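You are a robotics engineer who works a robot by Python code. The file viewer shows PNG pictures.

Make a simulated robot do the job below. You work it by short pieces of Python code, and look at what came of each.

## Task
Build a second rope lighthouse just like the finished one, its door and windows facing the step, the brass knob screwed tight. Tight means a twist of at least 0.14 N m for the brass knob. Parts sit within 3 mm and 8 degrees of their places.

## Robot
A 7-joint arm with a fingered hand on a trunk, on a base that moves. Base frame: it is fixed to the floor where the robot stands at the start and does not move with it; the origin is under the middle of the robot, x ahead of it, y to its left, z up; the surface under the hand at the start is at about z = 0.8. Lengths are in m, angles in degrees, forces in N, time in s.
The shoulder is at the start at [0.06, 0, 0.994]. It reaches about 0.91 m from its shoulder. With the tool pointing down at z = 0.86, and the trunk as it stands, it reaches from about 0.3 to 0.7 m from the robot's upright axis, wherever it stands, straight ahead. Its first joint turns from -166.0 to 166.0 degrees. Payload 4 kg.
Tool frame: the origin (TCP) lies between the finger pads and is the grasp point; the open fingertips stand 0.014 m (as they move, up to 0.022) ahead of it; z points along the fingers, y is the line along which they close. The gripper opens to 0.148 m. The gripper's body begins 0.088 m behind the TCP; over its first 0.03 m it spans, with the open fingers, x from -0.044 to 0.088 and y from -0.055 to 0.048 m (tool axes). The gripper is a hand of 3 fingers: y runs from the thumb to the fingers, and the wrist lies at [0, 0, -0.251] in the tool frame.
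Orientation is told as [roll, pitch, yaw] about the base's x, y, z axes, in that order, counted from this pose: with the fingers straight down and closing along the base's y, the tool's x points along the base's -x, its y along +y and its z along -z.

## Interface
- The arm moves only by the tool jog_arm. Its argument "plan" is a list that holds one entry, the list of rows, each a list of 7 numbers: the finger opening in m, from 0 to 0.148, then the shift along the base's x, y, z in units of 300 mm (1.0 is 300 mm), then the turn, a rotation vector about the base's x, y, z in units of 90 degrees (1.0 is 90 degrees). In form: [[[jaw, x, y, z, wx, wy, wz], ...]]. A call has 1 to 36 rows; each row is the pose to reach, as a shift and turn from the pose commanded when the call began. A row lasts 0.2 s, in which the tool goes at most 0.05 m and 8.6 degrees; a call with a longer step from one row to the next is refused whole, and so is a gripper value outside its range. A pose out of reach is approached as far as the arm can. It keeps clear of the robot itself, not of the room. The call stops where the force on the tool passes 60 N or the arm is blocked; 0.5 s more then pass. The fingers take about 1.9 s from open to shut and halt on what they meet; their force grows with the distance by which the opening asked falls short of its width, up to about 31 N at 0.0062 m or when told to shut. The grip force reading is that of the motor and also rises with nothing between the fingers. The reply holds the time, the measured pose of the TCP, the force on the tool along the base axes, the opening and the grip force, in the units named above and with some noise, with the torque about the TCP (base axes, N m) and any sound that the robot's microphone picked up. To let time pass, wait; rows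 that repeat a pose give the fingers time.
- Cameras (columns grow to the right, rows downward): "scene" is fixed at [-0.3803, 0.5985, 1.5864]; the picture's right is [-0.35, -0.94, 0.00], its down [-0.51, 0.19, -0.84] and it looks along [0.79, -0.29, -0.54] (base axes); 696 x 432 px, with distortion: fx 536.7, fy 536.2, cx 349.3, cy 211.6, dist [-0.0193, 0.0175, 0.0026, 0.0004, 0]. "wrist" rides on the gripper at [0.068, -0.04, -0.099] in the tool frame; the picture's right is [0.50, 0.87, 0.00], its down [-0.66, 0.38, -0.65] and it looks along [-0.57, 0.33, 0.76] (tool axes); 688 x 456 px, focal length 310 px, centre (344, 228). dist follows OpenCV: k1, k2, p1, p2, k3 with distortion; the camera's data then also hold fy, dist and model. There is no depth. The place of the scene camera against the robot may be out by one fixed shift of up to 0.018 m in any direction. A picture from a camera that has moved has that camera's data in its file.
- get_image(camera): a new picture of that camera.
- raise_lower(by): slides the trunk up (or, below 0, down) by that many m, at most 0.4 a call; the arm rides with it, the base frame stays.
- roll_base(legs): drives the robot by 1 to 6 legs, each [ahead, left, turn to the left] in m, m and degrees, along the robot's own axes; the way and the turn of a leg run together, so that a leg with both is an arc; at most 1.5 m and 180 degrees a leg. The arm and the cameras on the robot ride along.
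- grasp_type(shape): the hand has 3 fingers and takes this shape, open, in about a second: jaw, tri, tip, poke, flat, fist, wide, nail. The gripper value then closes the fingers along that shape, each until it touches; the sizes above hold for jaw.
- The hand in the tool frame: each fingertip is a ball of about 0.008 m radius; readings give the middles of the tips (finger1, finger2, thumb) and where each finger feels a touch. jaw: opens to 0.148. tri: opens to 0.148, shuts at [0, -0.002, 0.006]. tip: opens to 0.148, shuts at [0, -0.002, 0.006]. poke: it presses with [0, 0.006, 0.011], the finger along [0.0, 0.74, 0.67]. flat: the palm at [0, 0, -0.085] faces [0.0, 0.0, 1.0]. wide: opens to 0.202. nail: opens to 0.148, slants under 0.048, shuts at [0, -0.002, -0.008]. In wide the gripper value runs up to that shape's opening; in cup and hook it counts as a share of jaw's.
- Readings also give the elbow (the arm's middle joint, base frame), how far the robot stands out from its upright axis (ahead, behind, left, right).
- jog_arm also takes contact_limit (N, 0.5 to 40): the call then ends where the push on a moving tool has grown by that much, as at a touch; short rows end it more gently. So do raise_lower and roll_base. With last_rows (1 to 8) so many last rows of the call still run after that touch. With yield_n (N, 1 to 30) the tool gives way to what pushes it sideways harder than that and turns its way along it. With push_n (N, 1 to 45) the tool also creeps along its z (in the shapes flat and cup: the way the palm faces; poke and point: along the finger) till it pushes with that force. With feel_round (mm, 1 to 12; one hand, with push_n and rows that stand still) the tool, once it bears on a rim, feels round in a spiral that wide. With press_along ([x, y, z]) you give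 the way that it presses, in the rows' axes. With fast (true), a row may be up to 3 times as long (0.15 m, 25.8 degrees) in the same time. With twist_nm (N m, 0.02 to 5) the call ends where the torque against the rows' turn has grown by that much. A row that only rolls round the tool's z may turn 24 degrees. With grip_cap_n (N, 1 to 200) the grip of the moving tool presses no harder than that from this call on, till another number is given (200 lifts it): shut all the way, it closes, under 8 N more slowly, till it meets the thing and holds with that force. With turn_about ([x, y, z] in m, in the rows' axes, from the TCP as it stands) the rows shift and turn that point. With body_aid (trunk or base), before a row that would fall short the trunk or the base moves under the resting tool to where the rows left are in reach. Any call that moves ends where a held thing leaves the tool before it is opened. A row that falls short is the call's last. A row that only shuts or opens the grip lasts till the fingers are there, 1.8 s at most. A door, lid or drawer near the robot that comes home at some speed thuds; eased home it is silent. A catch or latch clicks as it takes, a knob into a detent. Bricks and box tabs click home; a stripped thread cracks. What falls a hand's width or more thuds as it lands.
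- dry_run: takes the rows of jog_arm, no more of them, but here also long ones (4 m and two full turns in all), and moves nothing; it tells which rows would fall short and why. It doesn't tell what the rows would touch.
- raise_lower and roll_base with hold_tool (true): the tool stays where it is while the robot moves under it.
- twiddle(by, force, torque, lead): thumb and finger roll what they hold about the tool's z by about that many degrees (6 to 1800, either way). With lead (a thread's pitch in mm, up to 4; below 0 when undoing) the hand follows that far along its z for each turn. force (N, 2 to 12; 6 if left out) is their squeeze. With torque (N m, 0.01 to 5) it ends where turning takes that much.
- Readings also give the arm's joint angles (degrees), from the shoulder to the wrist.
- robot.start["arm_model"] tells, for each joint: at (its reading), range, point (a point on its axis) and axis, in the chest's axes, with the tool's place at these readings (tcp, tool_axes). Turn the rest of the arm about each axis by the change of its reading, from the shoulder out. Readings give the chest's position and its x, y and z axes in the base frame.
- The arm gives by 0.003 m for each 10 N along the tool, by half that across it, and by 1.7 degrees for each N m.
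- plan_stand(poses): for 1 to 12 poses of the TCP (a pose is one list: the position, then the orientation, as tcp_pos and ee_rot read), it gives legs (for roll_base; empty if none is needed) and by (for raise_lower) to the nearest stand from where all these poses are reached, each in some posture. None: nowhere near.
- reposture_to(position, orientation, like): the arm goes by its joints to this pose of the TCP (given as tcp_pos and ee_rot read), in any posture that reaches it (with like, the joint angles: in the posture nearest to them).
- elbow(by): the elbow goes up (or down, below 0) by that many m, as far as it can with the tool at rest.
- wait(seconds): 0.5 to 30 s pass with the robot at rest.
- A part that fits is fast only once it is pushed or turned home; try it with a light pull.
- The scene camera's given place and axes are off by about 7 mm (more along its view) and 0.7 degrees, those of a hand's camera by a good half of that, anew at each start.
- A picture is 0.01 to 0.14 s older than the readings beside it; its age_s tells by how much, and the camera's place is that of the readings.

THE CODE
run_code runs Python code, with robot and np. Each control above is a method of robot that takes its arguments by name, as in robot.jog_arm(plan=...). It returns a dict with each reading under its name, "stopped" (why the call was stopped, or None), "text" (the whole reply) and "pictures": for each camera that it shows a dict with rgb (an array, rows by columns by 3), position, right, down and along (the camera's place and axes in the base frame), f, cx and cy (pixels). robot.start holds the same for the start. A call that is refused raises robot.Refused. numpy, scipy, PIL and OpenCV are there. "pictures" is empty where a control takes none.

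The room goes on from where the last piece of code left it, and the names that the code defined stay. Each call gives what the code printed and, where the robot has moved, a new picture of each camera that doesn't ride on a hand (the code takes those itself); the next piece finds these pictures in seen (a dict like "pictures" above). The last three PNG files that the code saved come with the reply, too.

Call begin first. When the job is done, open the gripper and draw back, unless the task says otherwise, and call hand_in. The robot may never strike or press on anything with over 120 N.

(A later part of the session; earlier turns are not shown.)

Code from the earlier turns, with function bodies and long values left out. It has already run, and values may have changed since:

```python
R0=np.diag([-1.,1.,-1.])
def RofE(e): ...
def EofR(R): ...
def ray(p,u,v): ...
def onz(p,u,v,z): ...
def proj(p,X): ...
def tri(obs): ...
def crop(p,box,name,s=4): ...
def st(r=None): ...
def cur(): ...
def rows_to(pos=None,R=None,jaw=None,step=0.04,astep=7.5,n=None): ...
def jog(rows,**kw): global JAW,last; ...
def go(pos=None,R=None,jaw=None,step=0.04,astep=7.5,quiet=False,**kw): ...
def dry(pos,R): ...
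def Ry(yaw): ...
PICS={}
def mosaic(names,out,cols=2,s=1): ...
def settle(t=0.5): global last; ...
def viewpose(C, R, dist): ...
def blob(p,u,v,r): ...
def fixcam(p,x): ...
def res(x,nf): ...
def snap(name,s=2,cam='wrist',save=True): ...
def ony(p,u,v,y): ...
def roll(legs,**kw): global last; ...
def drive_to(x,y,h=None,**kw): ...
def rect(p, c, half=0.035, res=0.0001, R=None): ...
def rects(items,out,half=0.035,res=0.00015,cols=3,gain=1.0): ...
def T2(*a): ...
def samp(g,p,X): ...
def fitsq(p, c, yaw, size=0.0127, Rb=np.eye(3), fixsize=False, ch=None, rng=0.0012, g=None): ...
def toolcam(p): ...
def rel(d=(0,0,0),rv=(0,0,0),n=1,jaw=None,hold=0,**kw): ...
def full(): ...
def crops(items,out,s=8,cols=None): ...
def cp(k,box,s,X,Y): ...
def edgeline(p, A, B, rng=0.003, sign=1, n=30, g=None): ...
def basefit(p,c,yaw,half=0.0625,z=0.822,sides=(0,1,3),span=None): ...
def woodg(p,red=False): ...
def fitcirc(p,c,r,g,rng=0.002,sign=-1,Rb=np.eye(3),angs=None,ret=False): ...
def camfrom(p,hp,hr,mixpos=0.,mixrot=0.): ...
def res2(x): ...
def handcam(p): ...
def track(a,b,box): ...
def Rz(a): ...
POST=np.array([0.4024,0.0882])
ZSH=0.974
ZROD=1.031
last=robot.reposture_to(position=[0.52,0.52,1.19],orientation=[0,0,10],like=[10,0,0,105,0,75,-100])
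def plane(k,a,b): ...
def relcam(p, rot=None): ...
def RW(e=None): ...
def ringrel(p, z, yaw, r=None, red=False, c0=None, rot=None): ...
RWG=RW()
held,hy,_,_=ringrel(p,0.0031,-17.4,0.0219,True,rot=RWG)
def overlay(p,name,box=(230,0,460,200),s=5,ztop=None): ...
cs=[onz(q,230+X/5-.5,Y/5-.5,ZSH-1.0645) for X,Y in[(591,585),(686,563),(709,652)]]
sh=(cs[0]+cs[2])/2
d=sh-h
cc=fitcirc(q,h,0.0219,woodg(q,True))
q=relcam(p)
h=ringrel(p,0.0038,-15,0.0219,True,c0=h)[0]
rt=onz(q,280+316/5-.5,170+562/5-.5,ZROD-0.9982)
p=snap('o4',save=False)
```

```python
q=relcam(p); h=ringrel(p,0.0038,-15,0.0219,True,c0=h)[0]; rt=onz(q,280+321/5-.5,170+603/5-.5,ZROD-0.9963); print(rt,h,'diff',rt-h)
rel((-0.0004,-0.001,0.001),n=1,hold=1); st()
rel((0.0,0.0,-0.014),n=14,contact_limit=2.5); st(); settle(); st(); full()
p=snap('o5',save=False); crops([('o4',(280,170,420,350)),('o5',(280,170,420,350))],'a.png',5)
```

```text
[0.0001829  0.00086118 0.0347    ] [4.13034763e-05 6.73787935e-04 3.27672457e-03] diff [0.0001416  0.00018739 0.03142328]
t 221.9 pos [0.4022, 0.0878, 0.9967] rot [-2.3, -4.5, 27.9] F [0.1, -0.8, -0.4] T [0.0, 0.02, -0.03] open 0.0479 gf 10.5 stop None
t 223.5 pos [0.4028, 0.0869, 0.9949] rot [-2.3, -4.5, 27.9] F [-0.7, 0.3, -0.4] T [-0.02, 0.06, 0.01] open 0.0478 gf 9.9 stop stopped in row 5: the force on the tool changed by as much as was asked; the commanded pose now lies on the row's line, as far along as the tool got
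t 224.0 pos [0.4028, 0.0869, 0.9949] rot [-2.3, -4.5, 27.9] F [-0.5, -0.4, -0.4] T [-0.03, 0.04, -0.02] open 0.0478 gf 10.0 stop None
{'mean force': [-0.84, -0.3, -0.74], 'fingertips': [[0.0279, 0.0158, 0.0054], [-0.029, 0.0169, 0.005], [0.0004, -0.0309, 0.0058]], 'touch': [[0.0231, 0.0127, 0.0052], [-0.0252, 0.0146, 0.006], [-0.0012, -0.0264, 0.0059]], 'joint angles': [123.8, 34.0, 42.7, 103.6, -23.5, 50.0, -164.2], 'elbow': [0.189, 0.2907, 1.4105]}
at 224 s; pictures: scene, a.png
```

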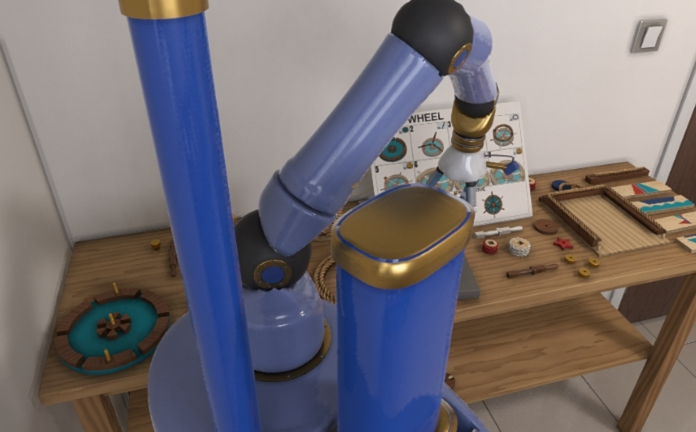

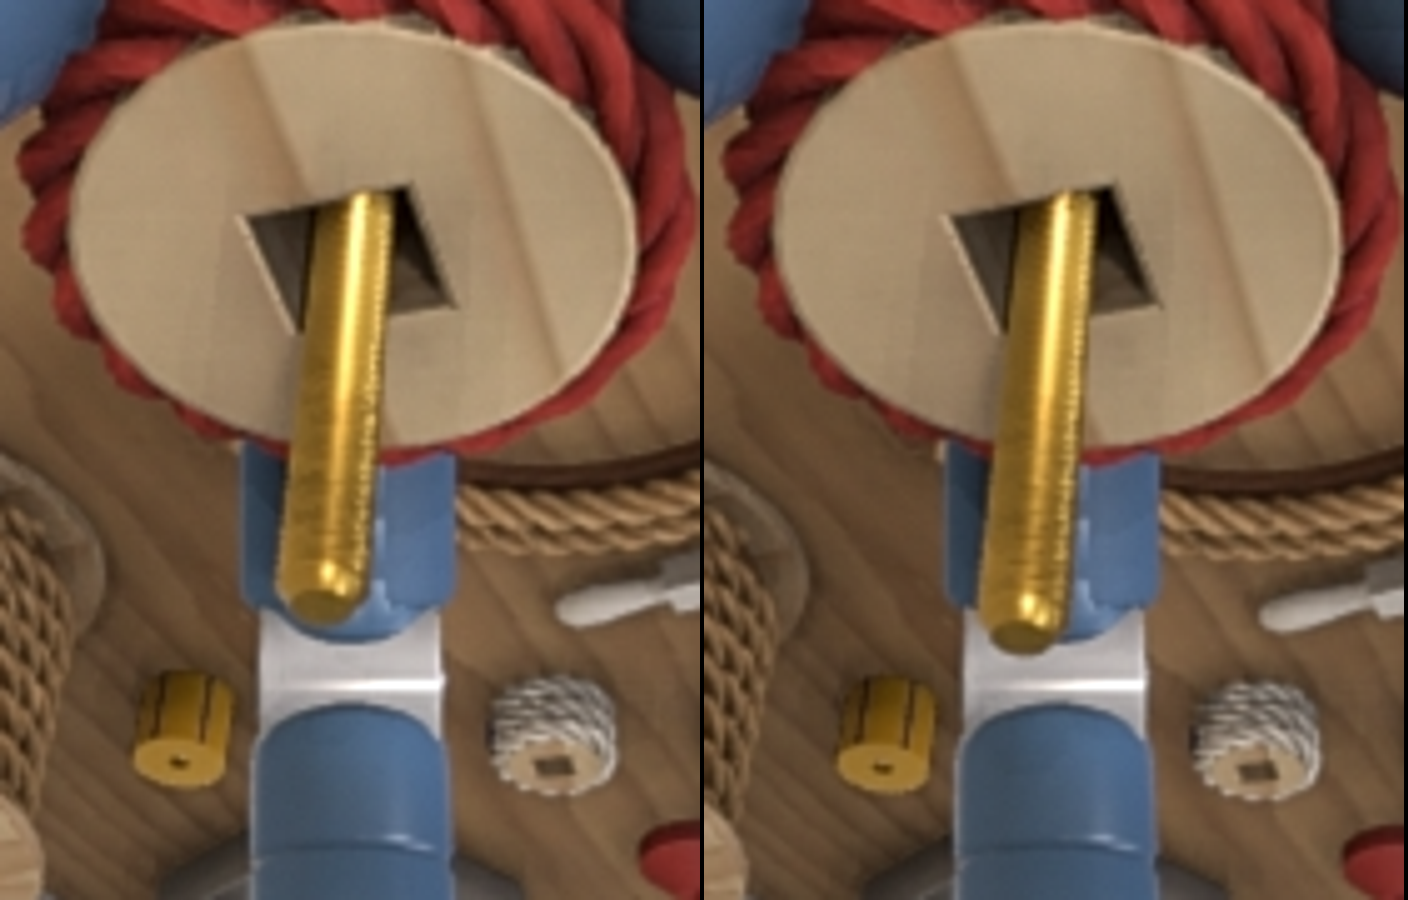

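```python
q=relcam(p); h=ringrel(p,0.0038,-15,0.0219,True,c0=h)[0]; rt=onz(q,280+319/5-.5,170+637/5-.5,ZROD-0.9949); print(rt,h,'diff',rt-h)
rel((-0.0008,-0.0002,0.0),n=1,hold=3); st(); print(last['mean force'])
rel((0.0,0.0,-0.012),n=12,contact_limit=3); st(); settle(); st(); full()
p=snap('o6',save=False); crops([('o5',(280,170,420,350)),('o6',(280,170,420,350))],'a.png',5)
```

```text
[0.00109457 0.00224308 0.0361    ] [-3.80192976e-05  6.38307715e-04  3.31270787e-03] diff [0.00113259 0.00160478 0.03278729]
t 224.9 pos [0.401, 0.0874, 0.9941] rot [-2.3, -4.5, 27.9] F [1.2, 0.5, -0.3] T [0.02, -0.02, -0.02] open 0.0478 gf 9.9 stop None
[-0.17, -0.31, -0.35]
t 227.6 pos [0.4016, 0.0877, 0.9828] rot [-2.3, -4.5, 27.9] F [0.5, 0.0, -0.1] T [0.02, -0.01, 0.0] open 0.0478 gf 9.8 stop None
t 228.1 pos [0.4015, 0.0878, 0.9828] rot [-2.3, -4.5, 27.9] F [-1.1, 0.1, -0.1] T [0.03, 0.02, 0.01] open 0.0478 gf 9.6 stop None
{'mean force': [0.15, -0.16, -0.17], 'fingertips': [[0.0279, 0.0158, 0.0054], [-0.029, 0.0169, 0.005], [0.0004, -0.0309, 0.0058]], 'touch': [[0.0227, 0.0129, 0.0064], [-0.0251, 0.0142, 0.0052], [-0.0011, -0.0264, 0.0058]], 'joint angles': [123.3, 35.0, 41.9, 104.1, -24.3, 48.5, -163.7], 'elbow': [0.1908, 0.2867, 1.4069]}
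at 228 s; pictures: scene, a.png
```

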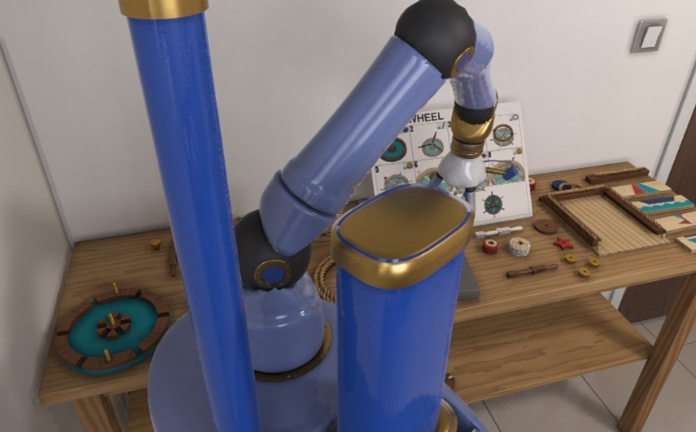

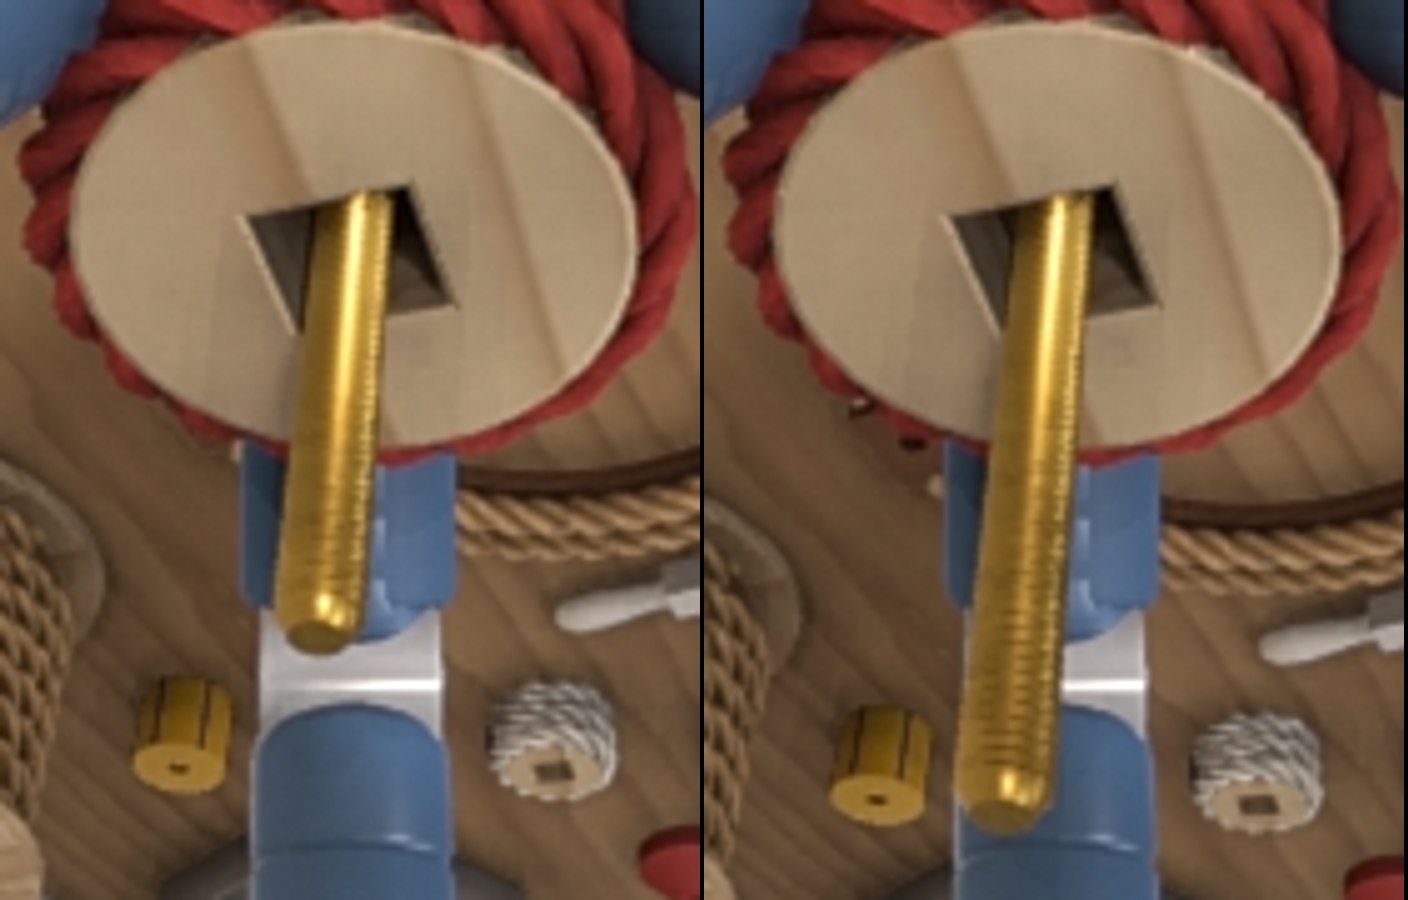

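```python
q=relcam(p)
for zr in(1.031,1.033,1.035): print(zr,onz(q,280+296/5-.5,170+815/5-.5,zr-0.9828)-h)
rel((0.0,0.0,-0.036),n=24,contact_limit=3); st()
if not last['stopped'] or last['tcp_pos'][2]<0.955:
    rel(jaw=0.064,hold=3); st(); print(last.get('heard'))
    settle(); p=snap('o7')
```

```text
1.031 [0.00143816 0.00125908 0.04488729]
1.033 [-0.00078573 -0.0018429   0.04688729]
1.035 [-0.00300961 -0.00494488  0.04888729]
t 233.3 pos [0.4019, 0.0872, 0.9471] rot [-2.3, -4.5, 27.9] F [0.3, -0.7, -0.2] T [0.03, -0.01, 0.0] open 0.0483 gf 9.9 stop None
t 235.0 pos [0.402, 0.0872, 0.9472] rot [-2.3, -4.5, 27.9] F [-0.2, -0.1, -0.3] T [-0.01, 0.0, -0.01] open 0.0633 gf 0.0 stop None
None
at 236 s; pictures: scene, o7.png
```

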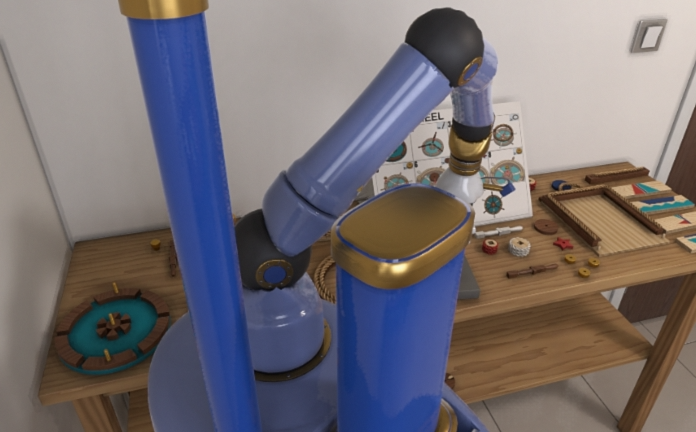

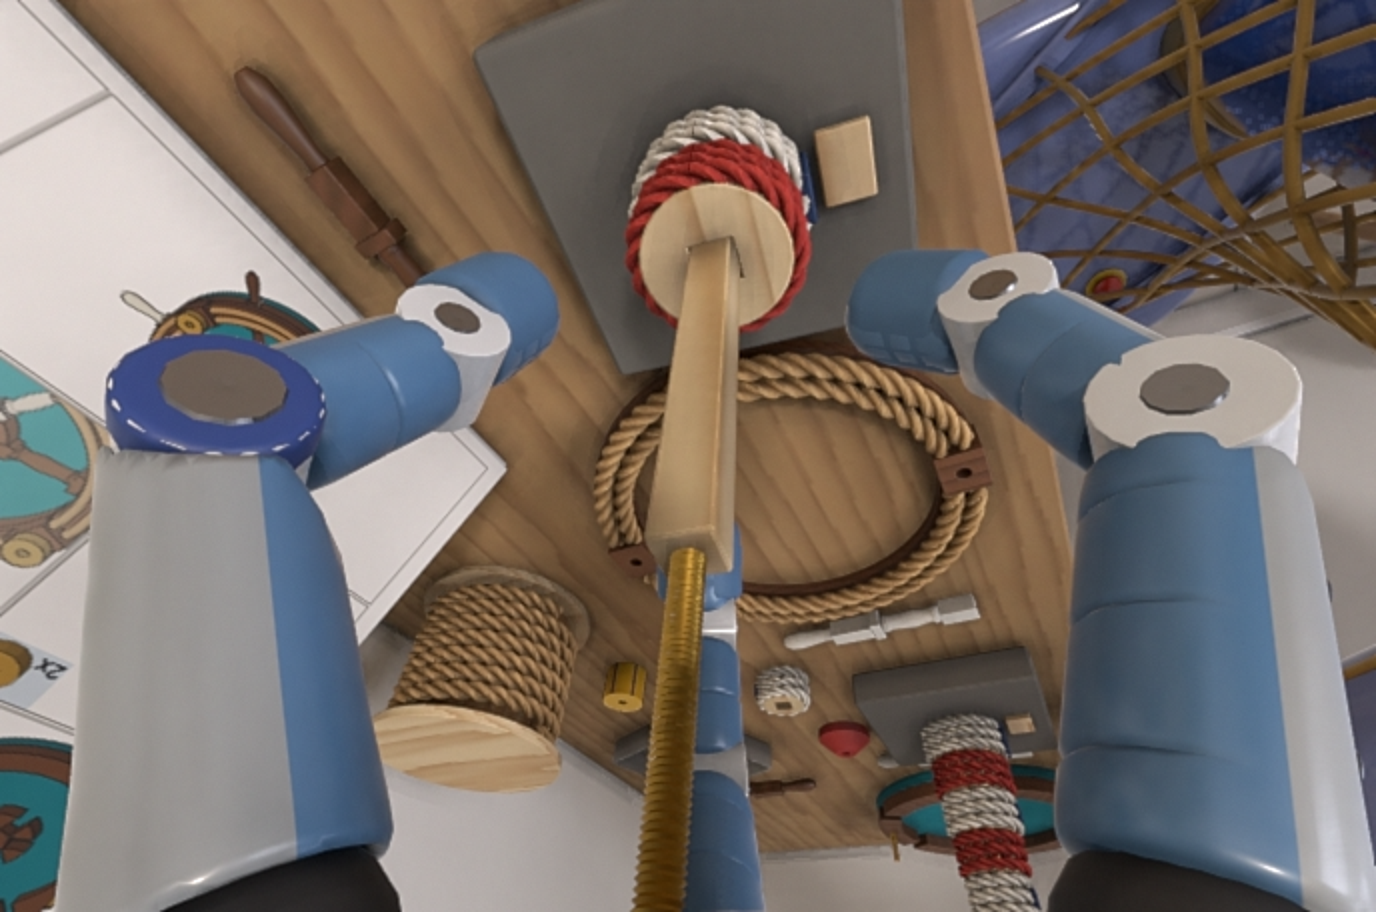

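```python
ZROD=1.032; ZSH=0.975
rel((0,0,0.14),n=6); st()
go([0.46,0.22,1.19],Ry(-10)); full()
last=robot.reposture_to(position=[0.50,0.42,1.19],orientation=[0,0,-20],like=[35,0,0,105,0,75,-90]); st(); full()
drive_to(0.13,0.42); drive_to(0.085,0.29,0); 
```

```text
t 237.3 pos [0.402, 0.0872, 1.0874] rot [-2.3, -4.5, 27.9] F [0.4, -0.4, -0.1] T [-0.02, 0.01, 0.01] open 0.0634 gf 0.0 stop None
t 239.0 pos [0.4606, 0.2205, 1.1898] rot [0.2, -0.2, -10.3] F [-0.3, -0.2, -0.8] T [0.01, -0.01, 0.04] open 0.0634 gf 0.0 stop None
{'fingertips': [[0.0339, 0.0198, 0.0061], [-0.0343, 0.0198, 0.0055], [-0.0003, -0.0403, 0.0055]], 'joint angles': [114.9, 6.5, 46.5, 98.5, -4.7, 76.8, -122.0], 'elbow': [0.2208, 0.4397, 1.4757], "joints allow a turn about the tool's z of": [290.0, -50.0]}
t 241.5 pos [0.4994, 0.4205, 1.1897] rot [0.0, -0.2, -20.0] F [-0.6, -0.2, 0.4] T [-0.01, 0.03, -0.01] open 0.0634 gf 0.0 stop None
{'fingertips': [[0.0339, 0.0198, 0.0061], [-0.0343, 0.0198, 0.0055], [-0.0003, -0.0403, 0.0055]], 'joint angles': [39.0, -7.5, -1.3, 111.7, -0.3, 75.6, -84.8], 'elbow': [0.19, 0.505, 1.4849]}
t 243.0 pos [0.4914, 0.3639, 1.1892] rot [0.1, -0.1, -20.0] F [0.3, 0.3, -1.4] T [-0.03, 0.02, 0.02] open 0.0634 gf 0.0 stop None
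base [0.1292, 0.4198, 25.2] [-0.582, 0.008]
t 245.7 pos [0.3873, 0.0858, 1.1887] rot [0.0, -0.2, -45.2] F [-0.2, -0.9, -0.6] T [-0.03, 0.03, 0.01] open 0.0634 gf 0.1 stop None
base [0.0868, 0.2924, 0.2] [-0.582, 0.008]
at 246 s; pictures: scene
```

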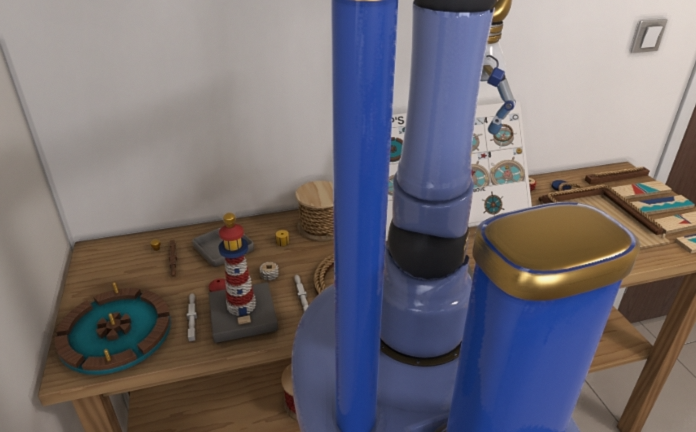

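```python
assert last['stopped'] is None
drive_to(0.05,0.10); drive_to(0.05,-0.17,0); full()
go([0.42,-0.2,1.12],Ry(20))
go([0.44,-0.17,0.93],Ry(40),jaw=0.066); settle(); p=snap('q0'); full()
```

```text
t 247.8 pos [0.3497, -0.1064, 1.1896] rot [0.0, -0.2, -45.1] F [0.3, 0.3, 0.0] T [-0.01, 0.03, -0.04] open 0.0634 gf 0.0 stop None
base [0.0498, 0.0995, 0.2] [-0.582, 0.008]
t 250.1 pos [0.3516, -0.3765, 1.19] rot [-0.1, -0.1, -45.0] F [0.7, -0.5, -0.2] T [-0.01, 0.02, -0.01] open 0.0634 gf 0.0 stop None
base [0.0505, -0.1699, 0.3] [-0.582, 0.008]
{'fingertips': [[0.0339, 0.0198, 0.0061], [-0.0343, 0.0198, 0.0055], [-0.0003, -0.0403, 0.0055]], 'joint angles': [39.1, -7.5, -1.3, 111.7, -0.1, 75.6, -85.0], 'elbow': [0.1037, -0.1685, 1.4856]}
t 253.0 pos [0.4208, -0.1998, 1.1214] rot [0.3, 0.2, 19.9] F [0.8, 0.5, -0.6] T [0.05, -0.01, 0.0] open 0.0634 gf 0.1 stop None
t 254.4 pos [0.4387, -0.1725, 0.928] rot [-0.1, 0.1, 40.1] F [-0.5, 0.6, 1.0] T [0.01, -0.06, 0.02] open 0.0655 gf 0.1 stop None
{'mean force': [0.3, -0.21, 0.12], 'fingertips': [[0.0357, 0.0193, 0.0058], [-0.0349, 0.0208, 0.0056], [-0.0001, -0.0414, 0.0054]], 'joint angles': [12.3, 20.3, 13.5, 133.1, -10.4, 27.2, -120.1], 'elbow': [0.2569, -0.1954, 1.4506]}
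at 255 s; pictures: scene, q0.png
```

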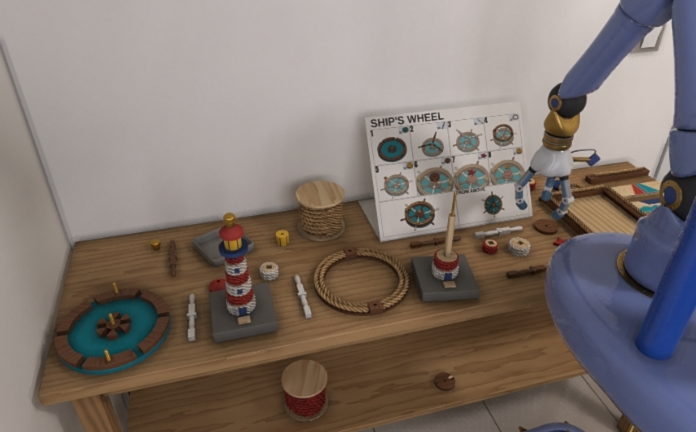

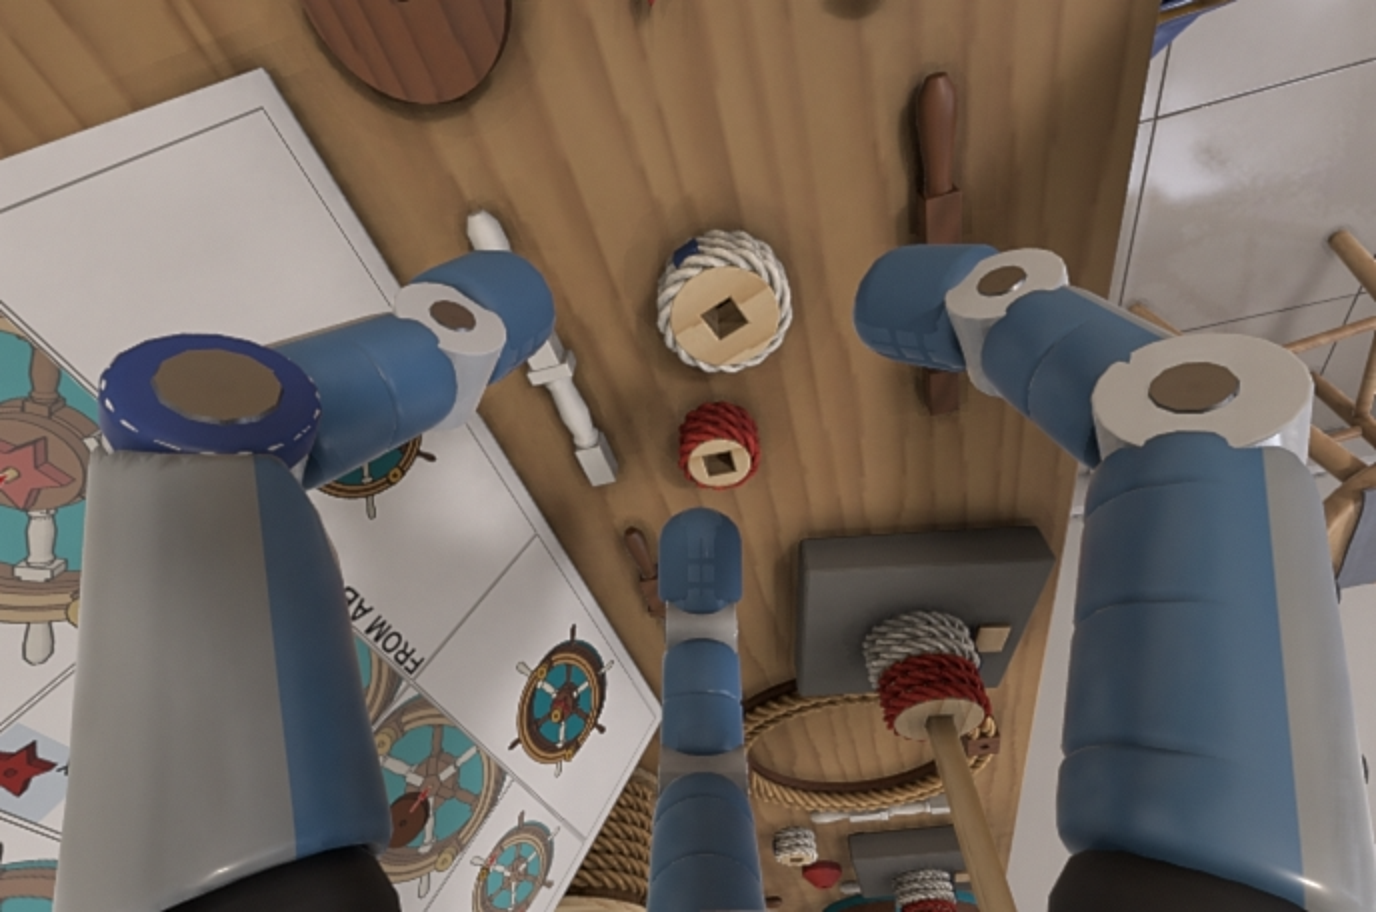

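```python
c,y,s,e=fitsq(p,onz(p,725/2,317/2,0.823),20,rng=0.002); print(c,y,s,e); cc=fitcirc(p,c,0.019,woodg(p)); print(cc)
print('window',np.degrees(np.arctan2(*(onz(p,686/2,251/2,0.813)-c)[1::-1])))
c2,y2,s2,e2=fitsq(p,onz(p,719/2,464/2,0.823),-10,rng=0.002); print(c2,y2,s2,e2,fitcirc(p,c2,0.013,woodg(p,True)))
rects([('q0',c),('c4',c),('c5',c),('q0',c2),('c0',c2),('c2',c2)],'a.png')
go([c[0],c[1],0.90],Ry(-40),jaw=0.062)
go([c[0],c[1],0.858],Ry(-40)); settle(); p=snap('q1'); full()
```

```text
[ 0.44072083 -0.13802545  0.823     ] 15.05234543352933 0.012511561868254412 6.451028202105045e-05
(array([ 0.44096608, -0.13822839,  0.823     ]), np.float64(0.019638323370552813), 0.0002519367714359443)
window -76.63537229370444
[ 0.46435654 -0.07267434  0.823     ] -5.462076052196432 0.012313724370783761 0.00010593678680473539 (array([ 0.46427532, -0.07280309,  0.823     ]), np.float64(0.013549762717836141), 0.00010636464138410746)
t 257.4 pos [0.4414, -0.1361, 0.8994] rot [0.1, -0.1, -40.3] F [-0.7, 0.4, -0.2] T [-0.04, 0.01, -0.01] open 0.0622 gf 0.1 stop None
t 258.2 pos [0.4409, -0.1376, 0.8594] rot [-0.2, -0.1, -39.6] F [-0.2, 0.0, 0.4] T [-0.01, 0.01, -0.03] open 0.0622 gf 0.0 stop None
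{'mean force': [-0.15, 0.26, -0.33], 'fingertips': [[0.0328, 0.0193, 0.0061], [-0.0343, 0.0191, 0.0063], [0.0004, -0.0397, 0.006]], 'joint angles': [-9.2, 32.3, -3.8, 132.2, 7.1, 15.6, -50.9], 'elbow': [0.3188, -0.14, 1.4106]}
at 259 s; pictures: scene, a.png, q1.png
```

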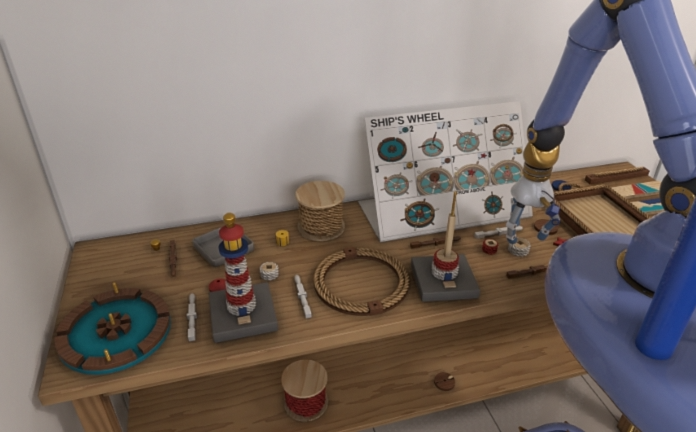

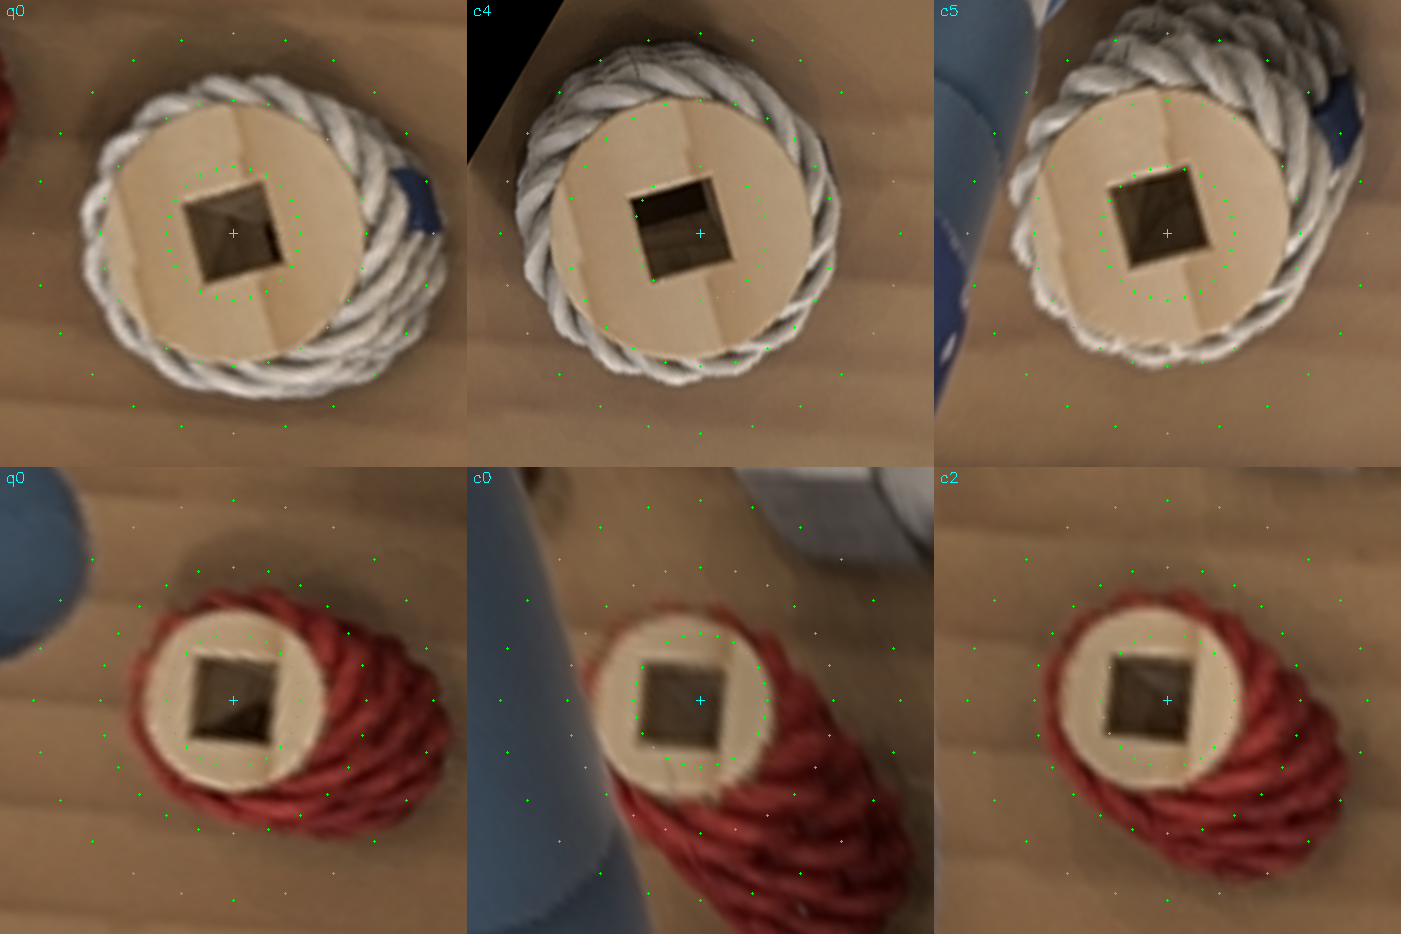

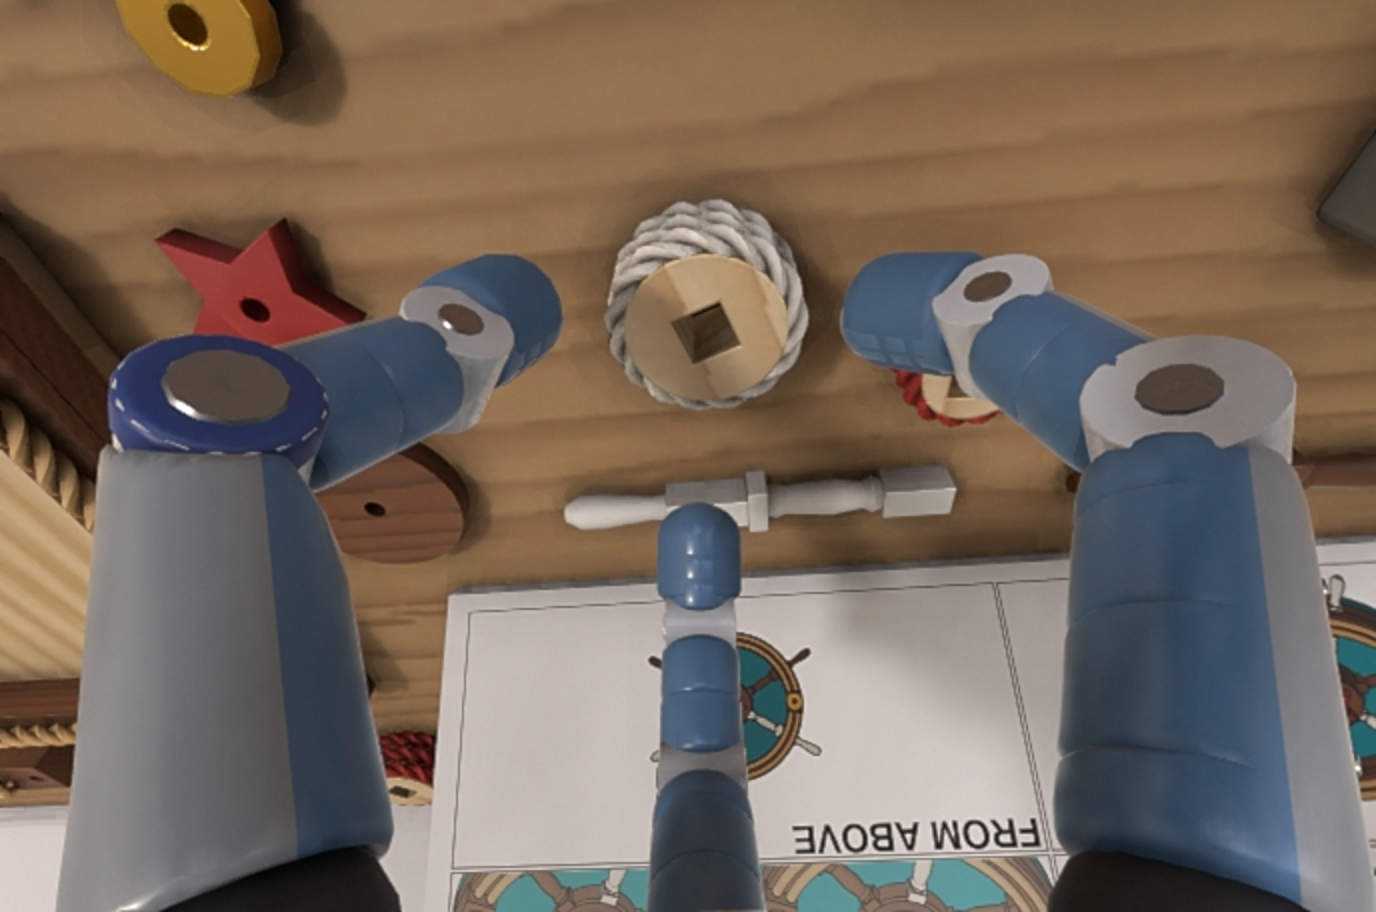

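```python
def grasp_ring(p,yaw,r,red,zt=0.8183,ztop=0.8232,cap=10):
    global RWG,held,hy
    q=relcam(p); tz=p['state']['tcp_pos'][2]
    c1,y,s,e=fitsq(q,(0,0,ztop-tz),yaw,rng=0.004); c1,y,s,e=fitsq(q,c1,y); cc=fitcirc(q,c1,r,woodg(q,red)); print('rel',c1.round(4),round(y,1),round(s,4),cc)
    assert np.hypot(*c1[:2])<0.006 and abs(s-0.0126)<0.0006
    rel((c1[0],c1[1],zt-last['tcp_pos'][2]),n=10,contact_limit=3); settle(); st()
    assert abs(last['tcp_pos'][2]-zt)<0.003
    pp=snap('g_a',save=False); print(ringrel(pp,ztop-zt,y,r,red))
    rel(jaw=0.0,n=1,hold=2,grip_cap_n=cap); st(); full(); RWG=RW()
    pp=snap('g_b',save=False); print(ringrel(pp,ztop-zt,y,r,red))
    rel((0,0,0.03),n=4,hold=1); st()
    pp=snap('g_c'); held,hy,_,_=ringrel(pp,ztop-zt,y,r,red,rot=RWG); print(held,hy)
grasp_ring(p,15,0.0195,False)
```

```text
rel [-0.0009  0.0022 -0.036 ] 15.6 0.0127 (array([-0.00098484,  0.00225877, -0.036     ]), np.float64(0.019786082271483922), 0.00024099064325334735)
t 261.7 pos [0.4394, -0.1361, 0.8176] rot [-0.2, -0.1, -39.6] F [0.6, 0.2, 0.4] T [0.02, 0.02, -0.02] open 0.0622 gf 0.1 stop None
(array([-0.00120005,  0.00013702,  0.00699235]), np.float64(15.652288331046591), np.float64(0.012464403226472997), np.float64(0.9768856084515509))
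t 263.2 pos [0.4394, -0.1361, 0.8175] rot [-0.2, -0.1, -39.6] F [0.8, 0.2, -0.6] T [0.0, 0.02, 0.03] open 0.0453 gf 10.3 stop None
{'mean force': [-0.24, 0.01, -0.14], 'fingertips': [[0.0259, 0.0145, 0.0039], [-0.0262, 0.0165, 0.0056], [-0.0007, -0.0285, 0.0049]], 'touch': [[0.0207, 0.0134, 0.0047], [-0.0215, 0.0132, 0.0052], [-0.0001, -0.0232, 0.0049]], 'joint angles': [-8.1, 39.8, -2.0, 131.0, 7.5, 9.2, -50.9], 'elbow': [0.3505, -0.1376, 1.3825], "joints allow a turn about the tool's z of": [280.0, -190.0]}
(array([-0.00135977,  0.00150704,  0.0075131 ]), np.float64(16.456955485882986), np.float64(0.012486373880720799), np.float64(0.9711327591614713))
t 264.5 pos [0.4398, -0.1351, 0.8469] rot [-0.2, -0.1, -39.6] F [-0.6, -0.1, -0.4] T [0.0, 0.02, 0.01] open 0.0453 gf 9.4 stop None
[-0.00131891  0.00151712  0.00748248] 16.45256965775536
at 265 s; pictures: scene, g_c.png
```

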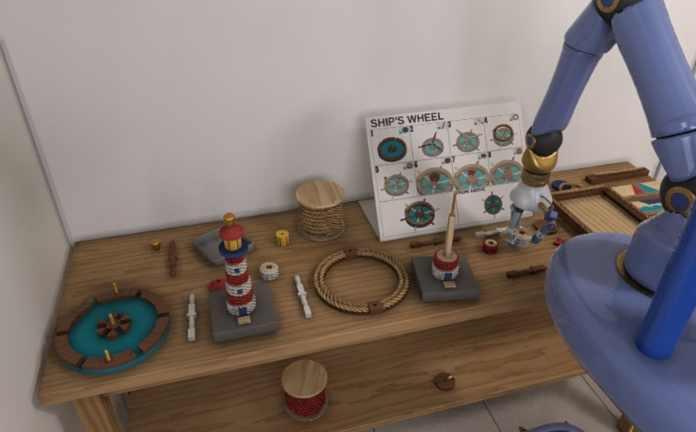

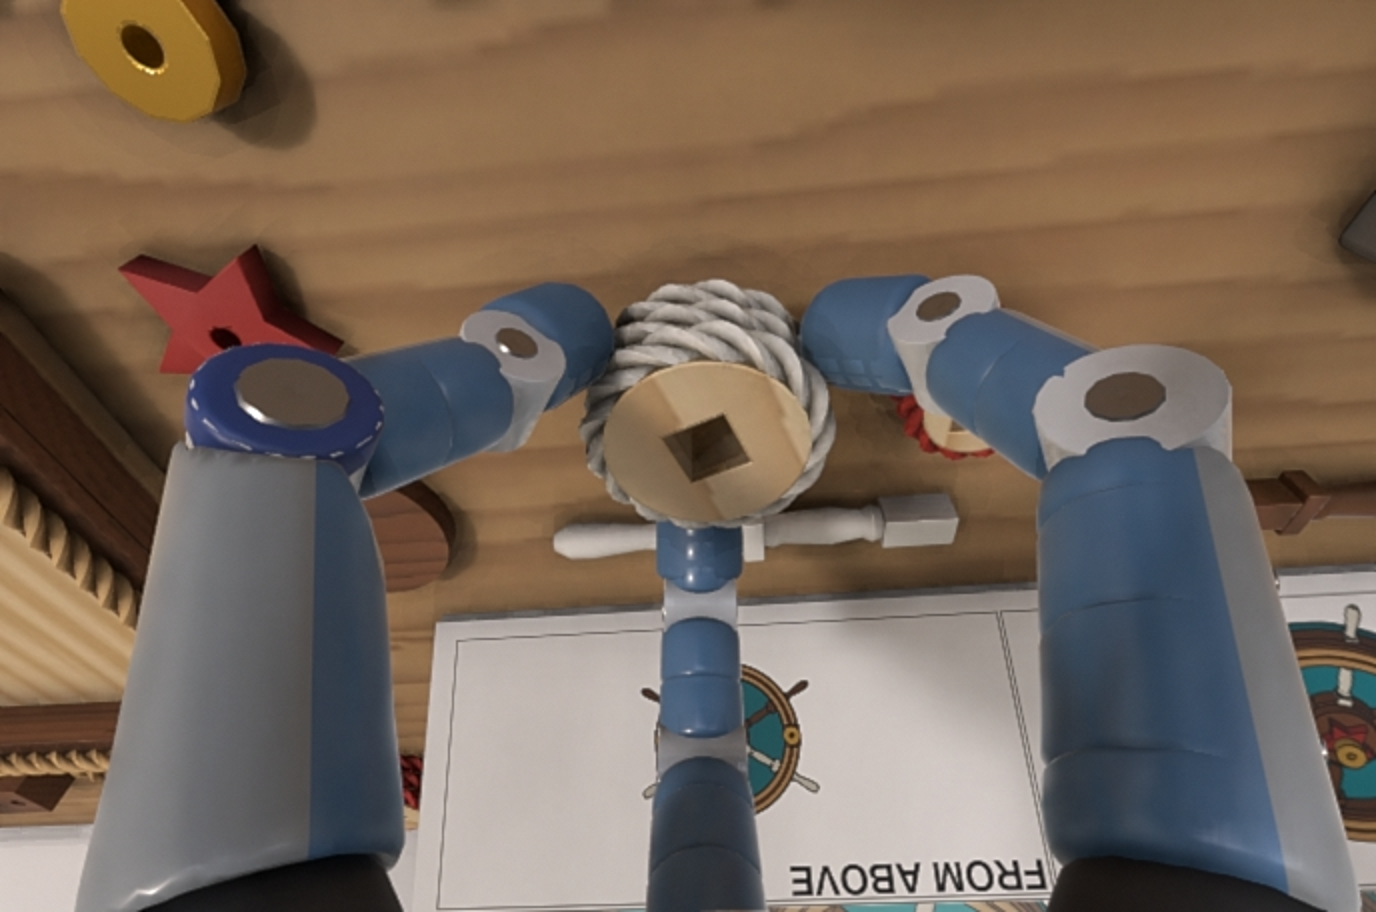

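```python
RR=0.01975
held,hy,_,_=ringrel(PICS['g_c'],0.006,hy,RR,False,rot=RWG); print(held,hy)
DY=165-(hy-90)-360; RP=Rz(DY)@RWG@R0; off=Rz(DY)@held; tgt=POST-off[:2]+[-0.001,-0.002]; print(DY,EofR(RP))
go([0.43,-0.13,1.10],Rz(DY/2)@RWG@R0)
go([*tgt,1.10],RP)
go([*tgt,1.075],RP); settle(); st(); full(); p=snap('r0',save=False); overlay(p,'a.png',ztop=0.871)
def findtop(p,z,r,red):
    q=relcam(p); T=np.array(p['state']['tcp_pos']); c0=np.array([POST[0],POST[1],z])-T
    az=np.degrees(np.arctan2(q['along'][1],q['along'][0])); angs=np.arange(az+35,az+326,6)
    c,rr,e=fitcirc(q,c0,r,woodg(q,red),rng=0.004,angs=angs); c,rr,e=fitcirc(q,c,rr,woodg(q,red),angs=angs)
    return c,rr,e,(c+T).round(4)
print(findtop(p,0.871,0.0219,True)); h=ringrel(p,0.006,-15,RR,False); print(h)
```

```text
[-0.00038057  0.00139761  0.00636199] 16.451782748904687
-121.45178274890469 [-2.00000000e-01 -1.00000000e-01 -1.61051783e+02]
t 266.8 pos [0.4286, -0.1309, 1.1017] rot [0.1, 0.2, -100.4] F [0.0, -0.3, -0.6] T [-0.01, -0.01, 0.02] open 0.0454 gf 9.8 stop None
t 269.0 pos [0.4005, 0.0882, 1.0976] rot [-0.3, -0.1, -161.1] F [0.0, 0.3, -0.6] T [0.01, -0.03, -0.02] open 0.0454 gf 9.7 stop None
t 269.6 pos [0.4004, 0.0856, 1.0756] rot [-0.4, -0.1, -161.0] F [0.8, -0.8, -0.7] T [0.01, 0.03, 0.0] open 0.0454 gf 10.0 stop None
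t 270.1 pos [0.4008, 0.0857, 1.0758] rot [-0.4, -0.1, -161.0] F [-0.3, 0.0, -0.2] T [0.0, 0.0, 0.03] open 0.0454 gf 10.1 stop None
{'mean force': [0.47, 0.02, -0.33], 'fingertips': [[0.0256, 0.0155, 0.0048], [-0.0262, 0.0165, 0.0056], [-0.0007, -0.0285, 0.0049]], 'touch': [[0.0204, 0.0147, 0.0051], [-0.0215, 0.0137, 0.0051], [-0.0002, -0.023, 0.0052]], 'joint angles': [-42.7, 10.3, -1.8, 112.5, 0.9, 57.1, 111.7], 'elbow': [0.1825, -0.1081, 1.4702]}
(array([ 0.00224109,  0.00217641, -0.2048    ]), np.float64(0.022217776138983427), 6.71389085230722e-05, array([0.403 , 0.0879, 0.871 ]))
(array([ 2.17191017e-03, -6.94078669e-05,  7.73428644e-03]), np.float64(-15.029841583883124), np.float64(0.012306196315380684), np.float64(0.9806351090752209))
at 270 s; pictures: scene, a.png
```

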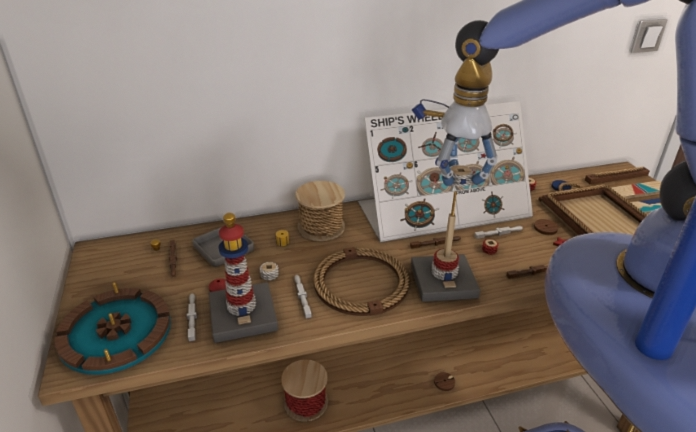

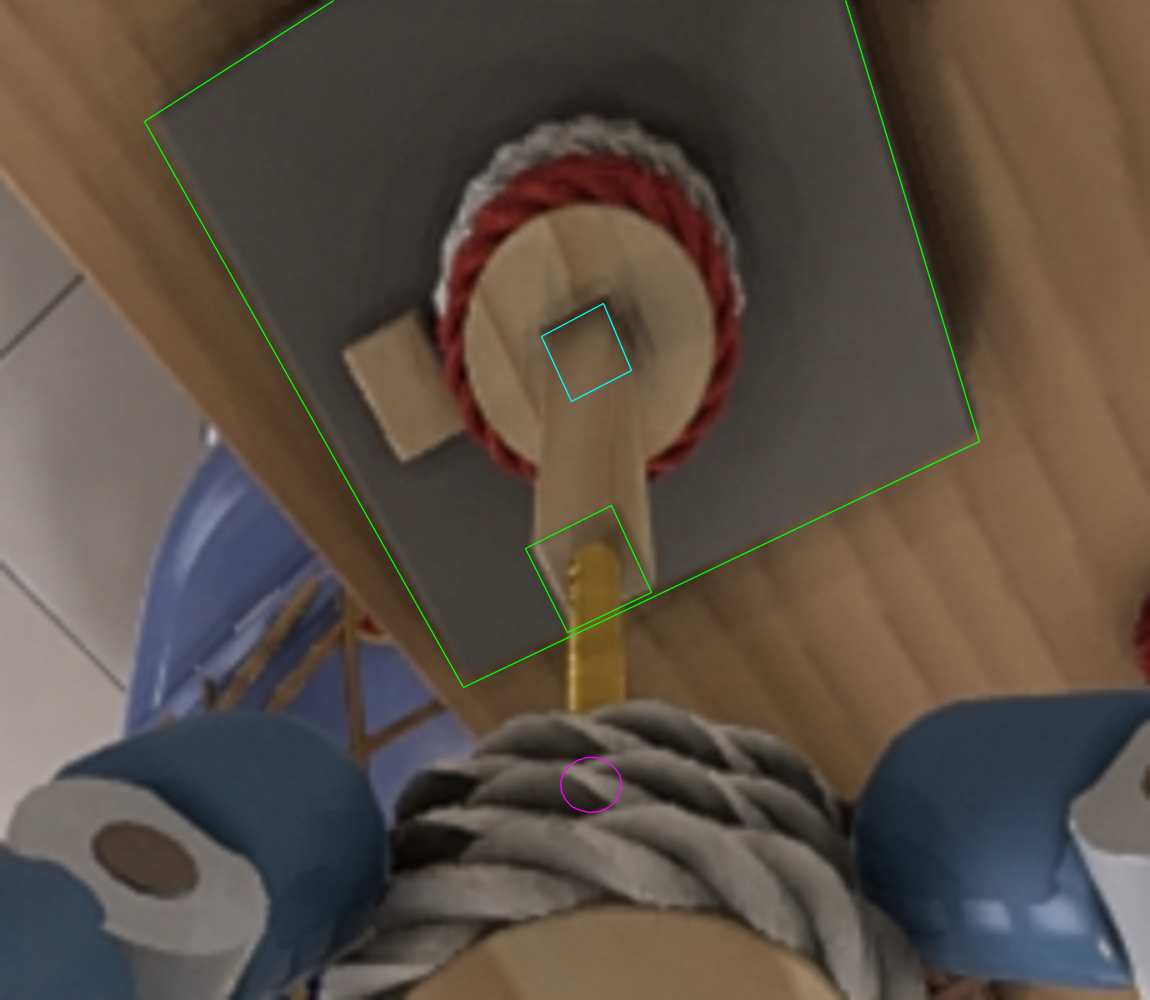

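```python
def holerel(p,z,yaw=-15):
    q=relcam(p); c,y,s,e=fitsq(q,(0,0,z),yaw,rng=0.003); c,y,s,e=fitsq(q,c,y); return c,y,s
h,y,s=holerel(p,0.0063); c=findtop(p,0.871,0.0219,True)[0]; d=c-h; print(h,y,s,d)
q=relcam(p); cs=[onz(q,230+X/5-.5,Y/5-.5,ZSH-1.0758) for X,Y in[(531,541),(656,589)]]; print('shoulder',(cs[0]+cs[1])/2)
d=((cs[0]+cs[1])/2+c)/2-h
rel((d[0],d[1],-0.015),n=3,hold=1); st()
rel((0,0,-0.054),n=14,contact_limit=2.5); settle(); st(); full()
p=snap('r1',save=False); crops([('r1',(290,170,420,320))],'a.png',6)
```

```text
[ 0.00141581 -0.00101737  0.0063    ] -15.029621302782926 0.012507102090050931 [ 0.00082528  0.00319378 -0.2111    ]
shoulder [ 0.00228646  0.00209349 -0.1008    ]
t 270.9 pos [0.4017, 0.0881, 1.0614] rot [-0.4, -0.1, -161.0] F [0.7, 0.0, -0.1] T [-0.02, 0.0, 0.0] open 0.0454 gf 9.8 stop None
t 274.7 pos [0.4016, 0.0896, 1.0081] rot [-0.4, -0.1, -161.0] F [-0.7, 0.1, 0.9] T [0.01, 0.0, 0.01] open 0.0454 gf 10.0 stop None
{'mean force': [-0.12, 0.0, -0.27], 'fingertips': [[0.0256, 0.0155, 0.0048], [-0.0262, 0.0165, 0.0056], [-0.0007, -0.0285, 0.0049]], 'touch': [[0.0212, 0.0144, 0.0053], [-0.0225, 0.0133, 0.0052], [0.0, -0.0218, 0.0053]], 'joint angles': [-45.5, 17.0, -4.7, 117.2, 2.5, 45.8, 110.5], 'elbow': [0.2079, -0.0792, 1.4571]}
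at 275 s; pictures: scene, a.png
```

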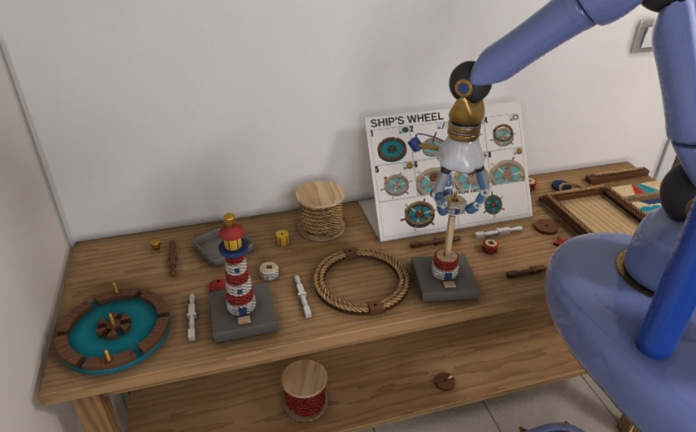

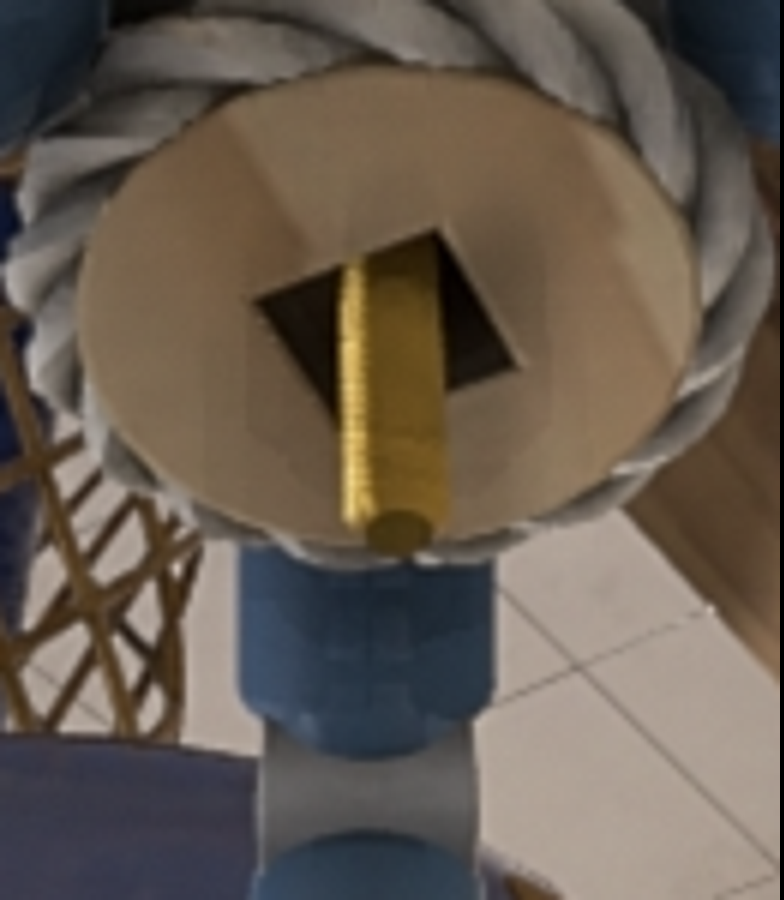

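```python
q=relcam(p); rt=onz(q,290+399/6-.5,170+532/6-.5,ZROD-1.0078); print('diff',rt-h)
def feel_down(zt,tries=4,lim=2.5,step=0.0012):
    for i in range(tries):
        dz=zt-last['tcp_pos'][2]
        rel((0,0,dz),n=int(min(36,max(2,abs(dz)/step))),contact_limit=lim); stp=last['stopped']; settle(); F=np.array(last['mean force']); print(last['tcp_pos'],F,bool(stp))
        if not stp or last['tcp_pos'][2]<zt+0.002: return True
        f=F[:2]; n=np.linalg.norm(f)
        if n<0.45: return False
        rel((*(f/n*0.0009),0.0008),n=1,hold=1)
    return False
ok=feel_down(0.982); print(ok)
p=snap('r2',save=False); crops([('r2',(280,170,420,350))],'a.png',5)
```

```text
diff [0.00078911 0.00046907 0.0179    ]
[0.4011, 0.0889, 0.9891] [ 1.32  2.33 -1.16] True
[0.4013, 0.0904, 0.9824] [ 0.13  0.26 -0.17] False
True
at 282 s; pictures: scene, a.png
```

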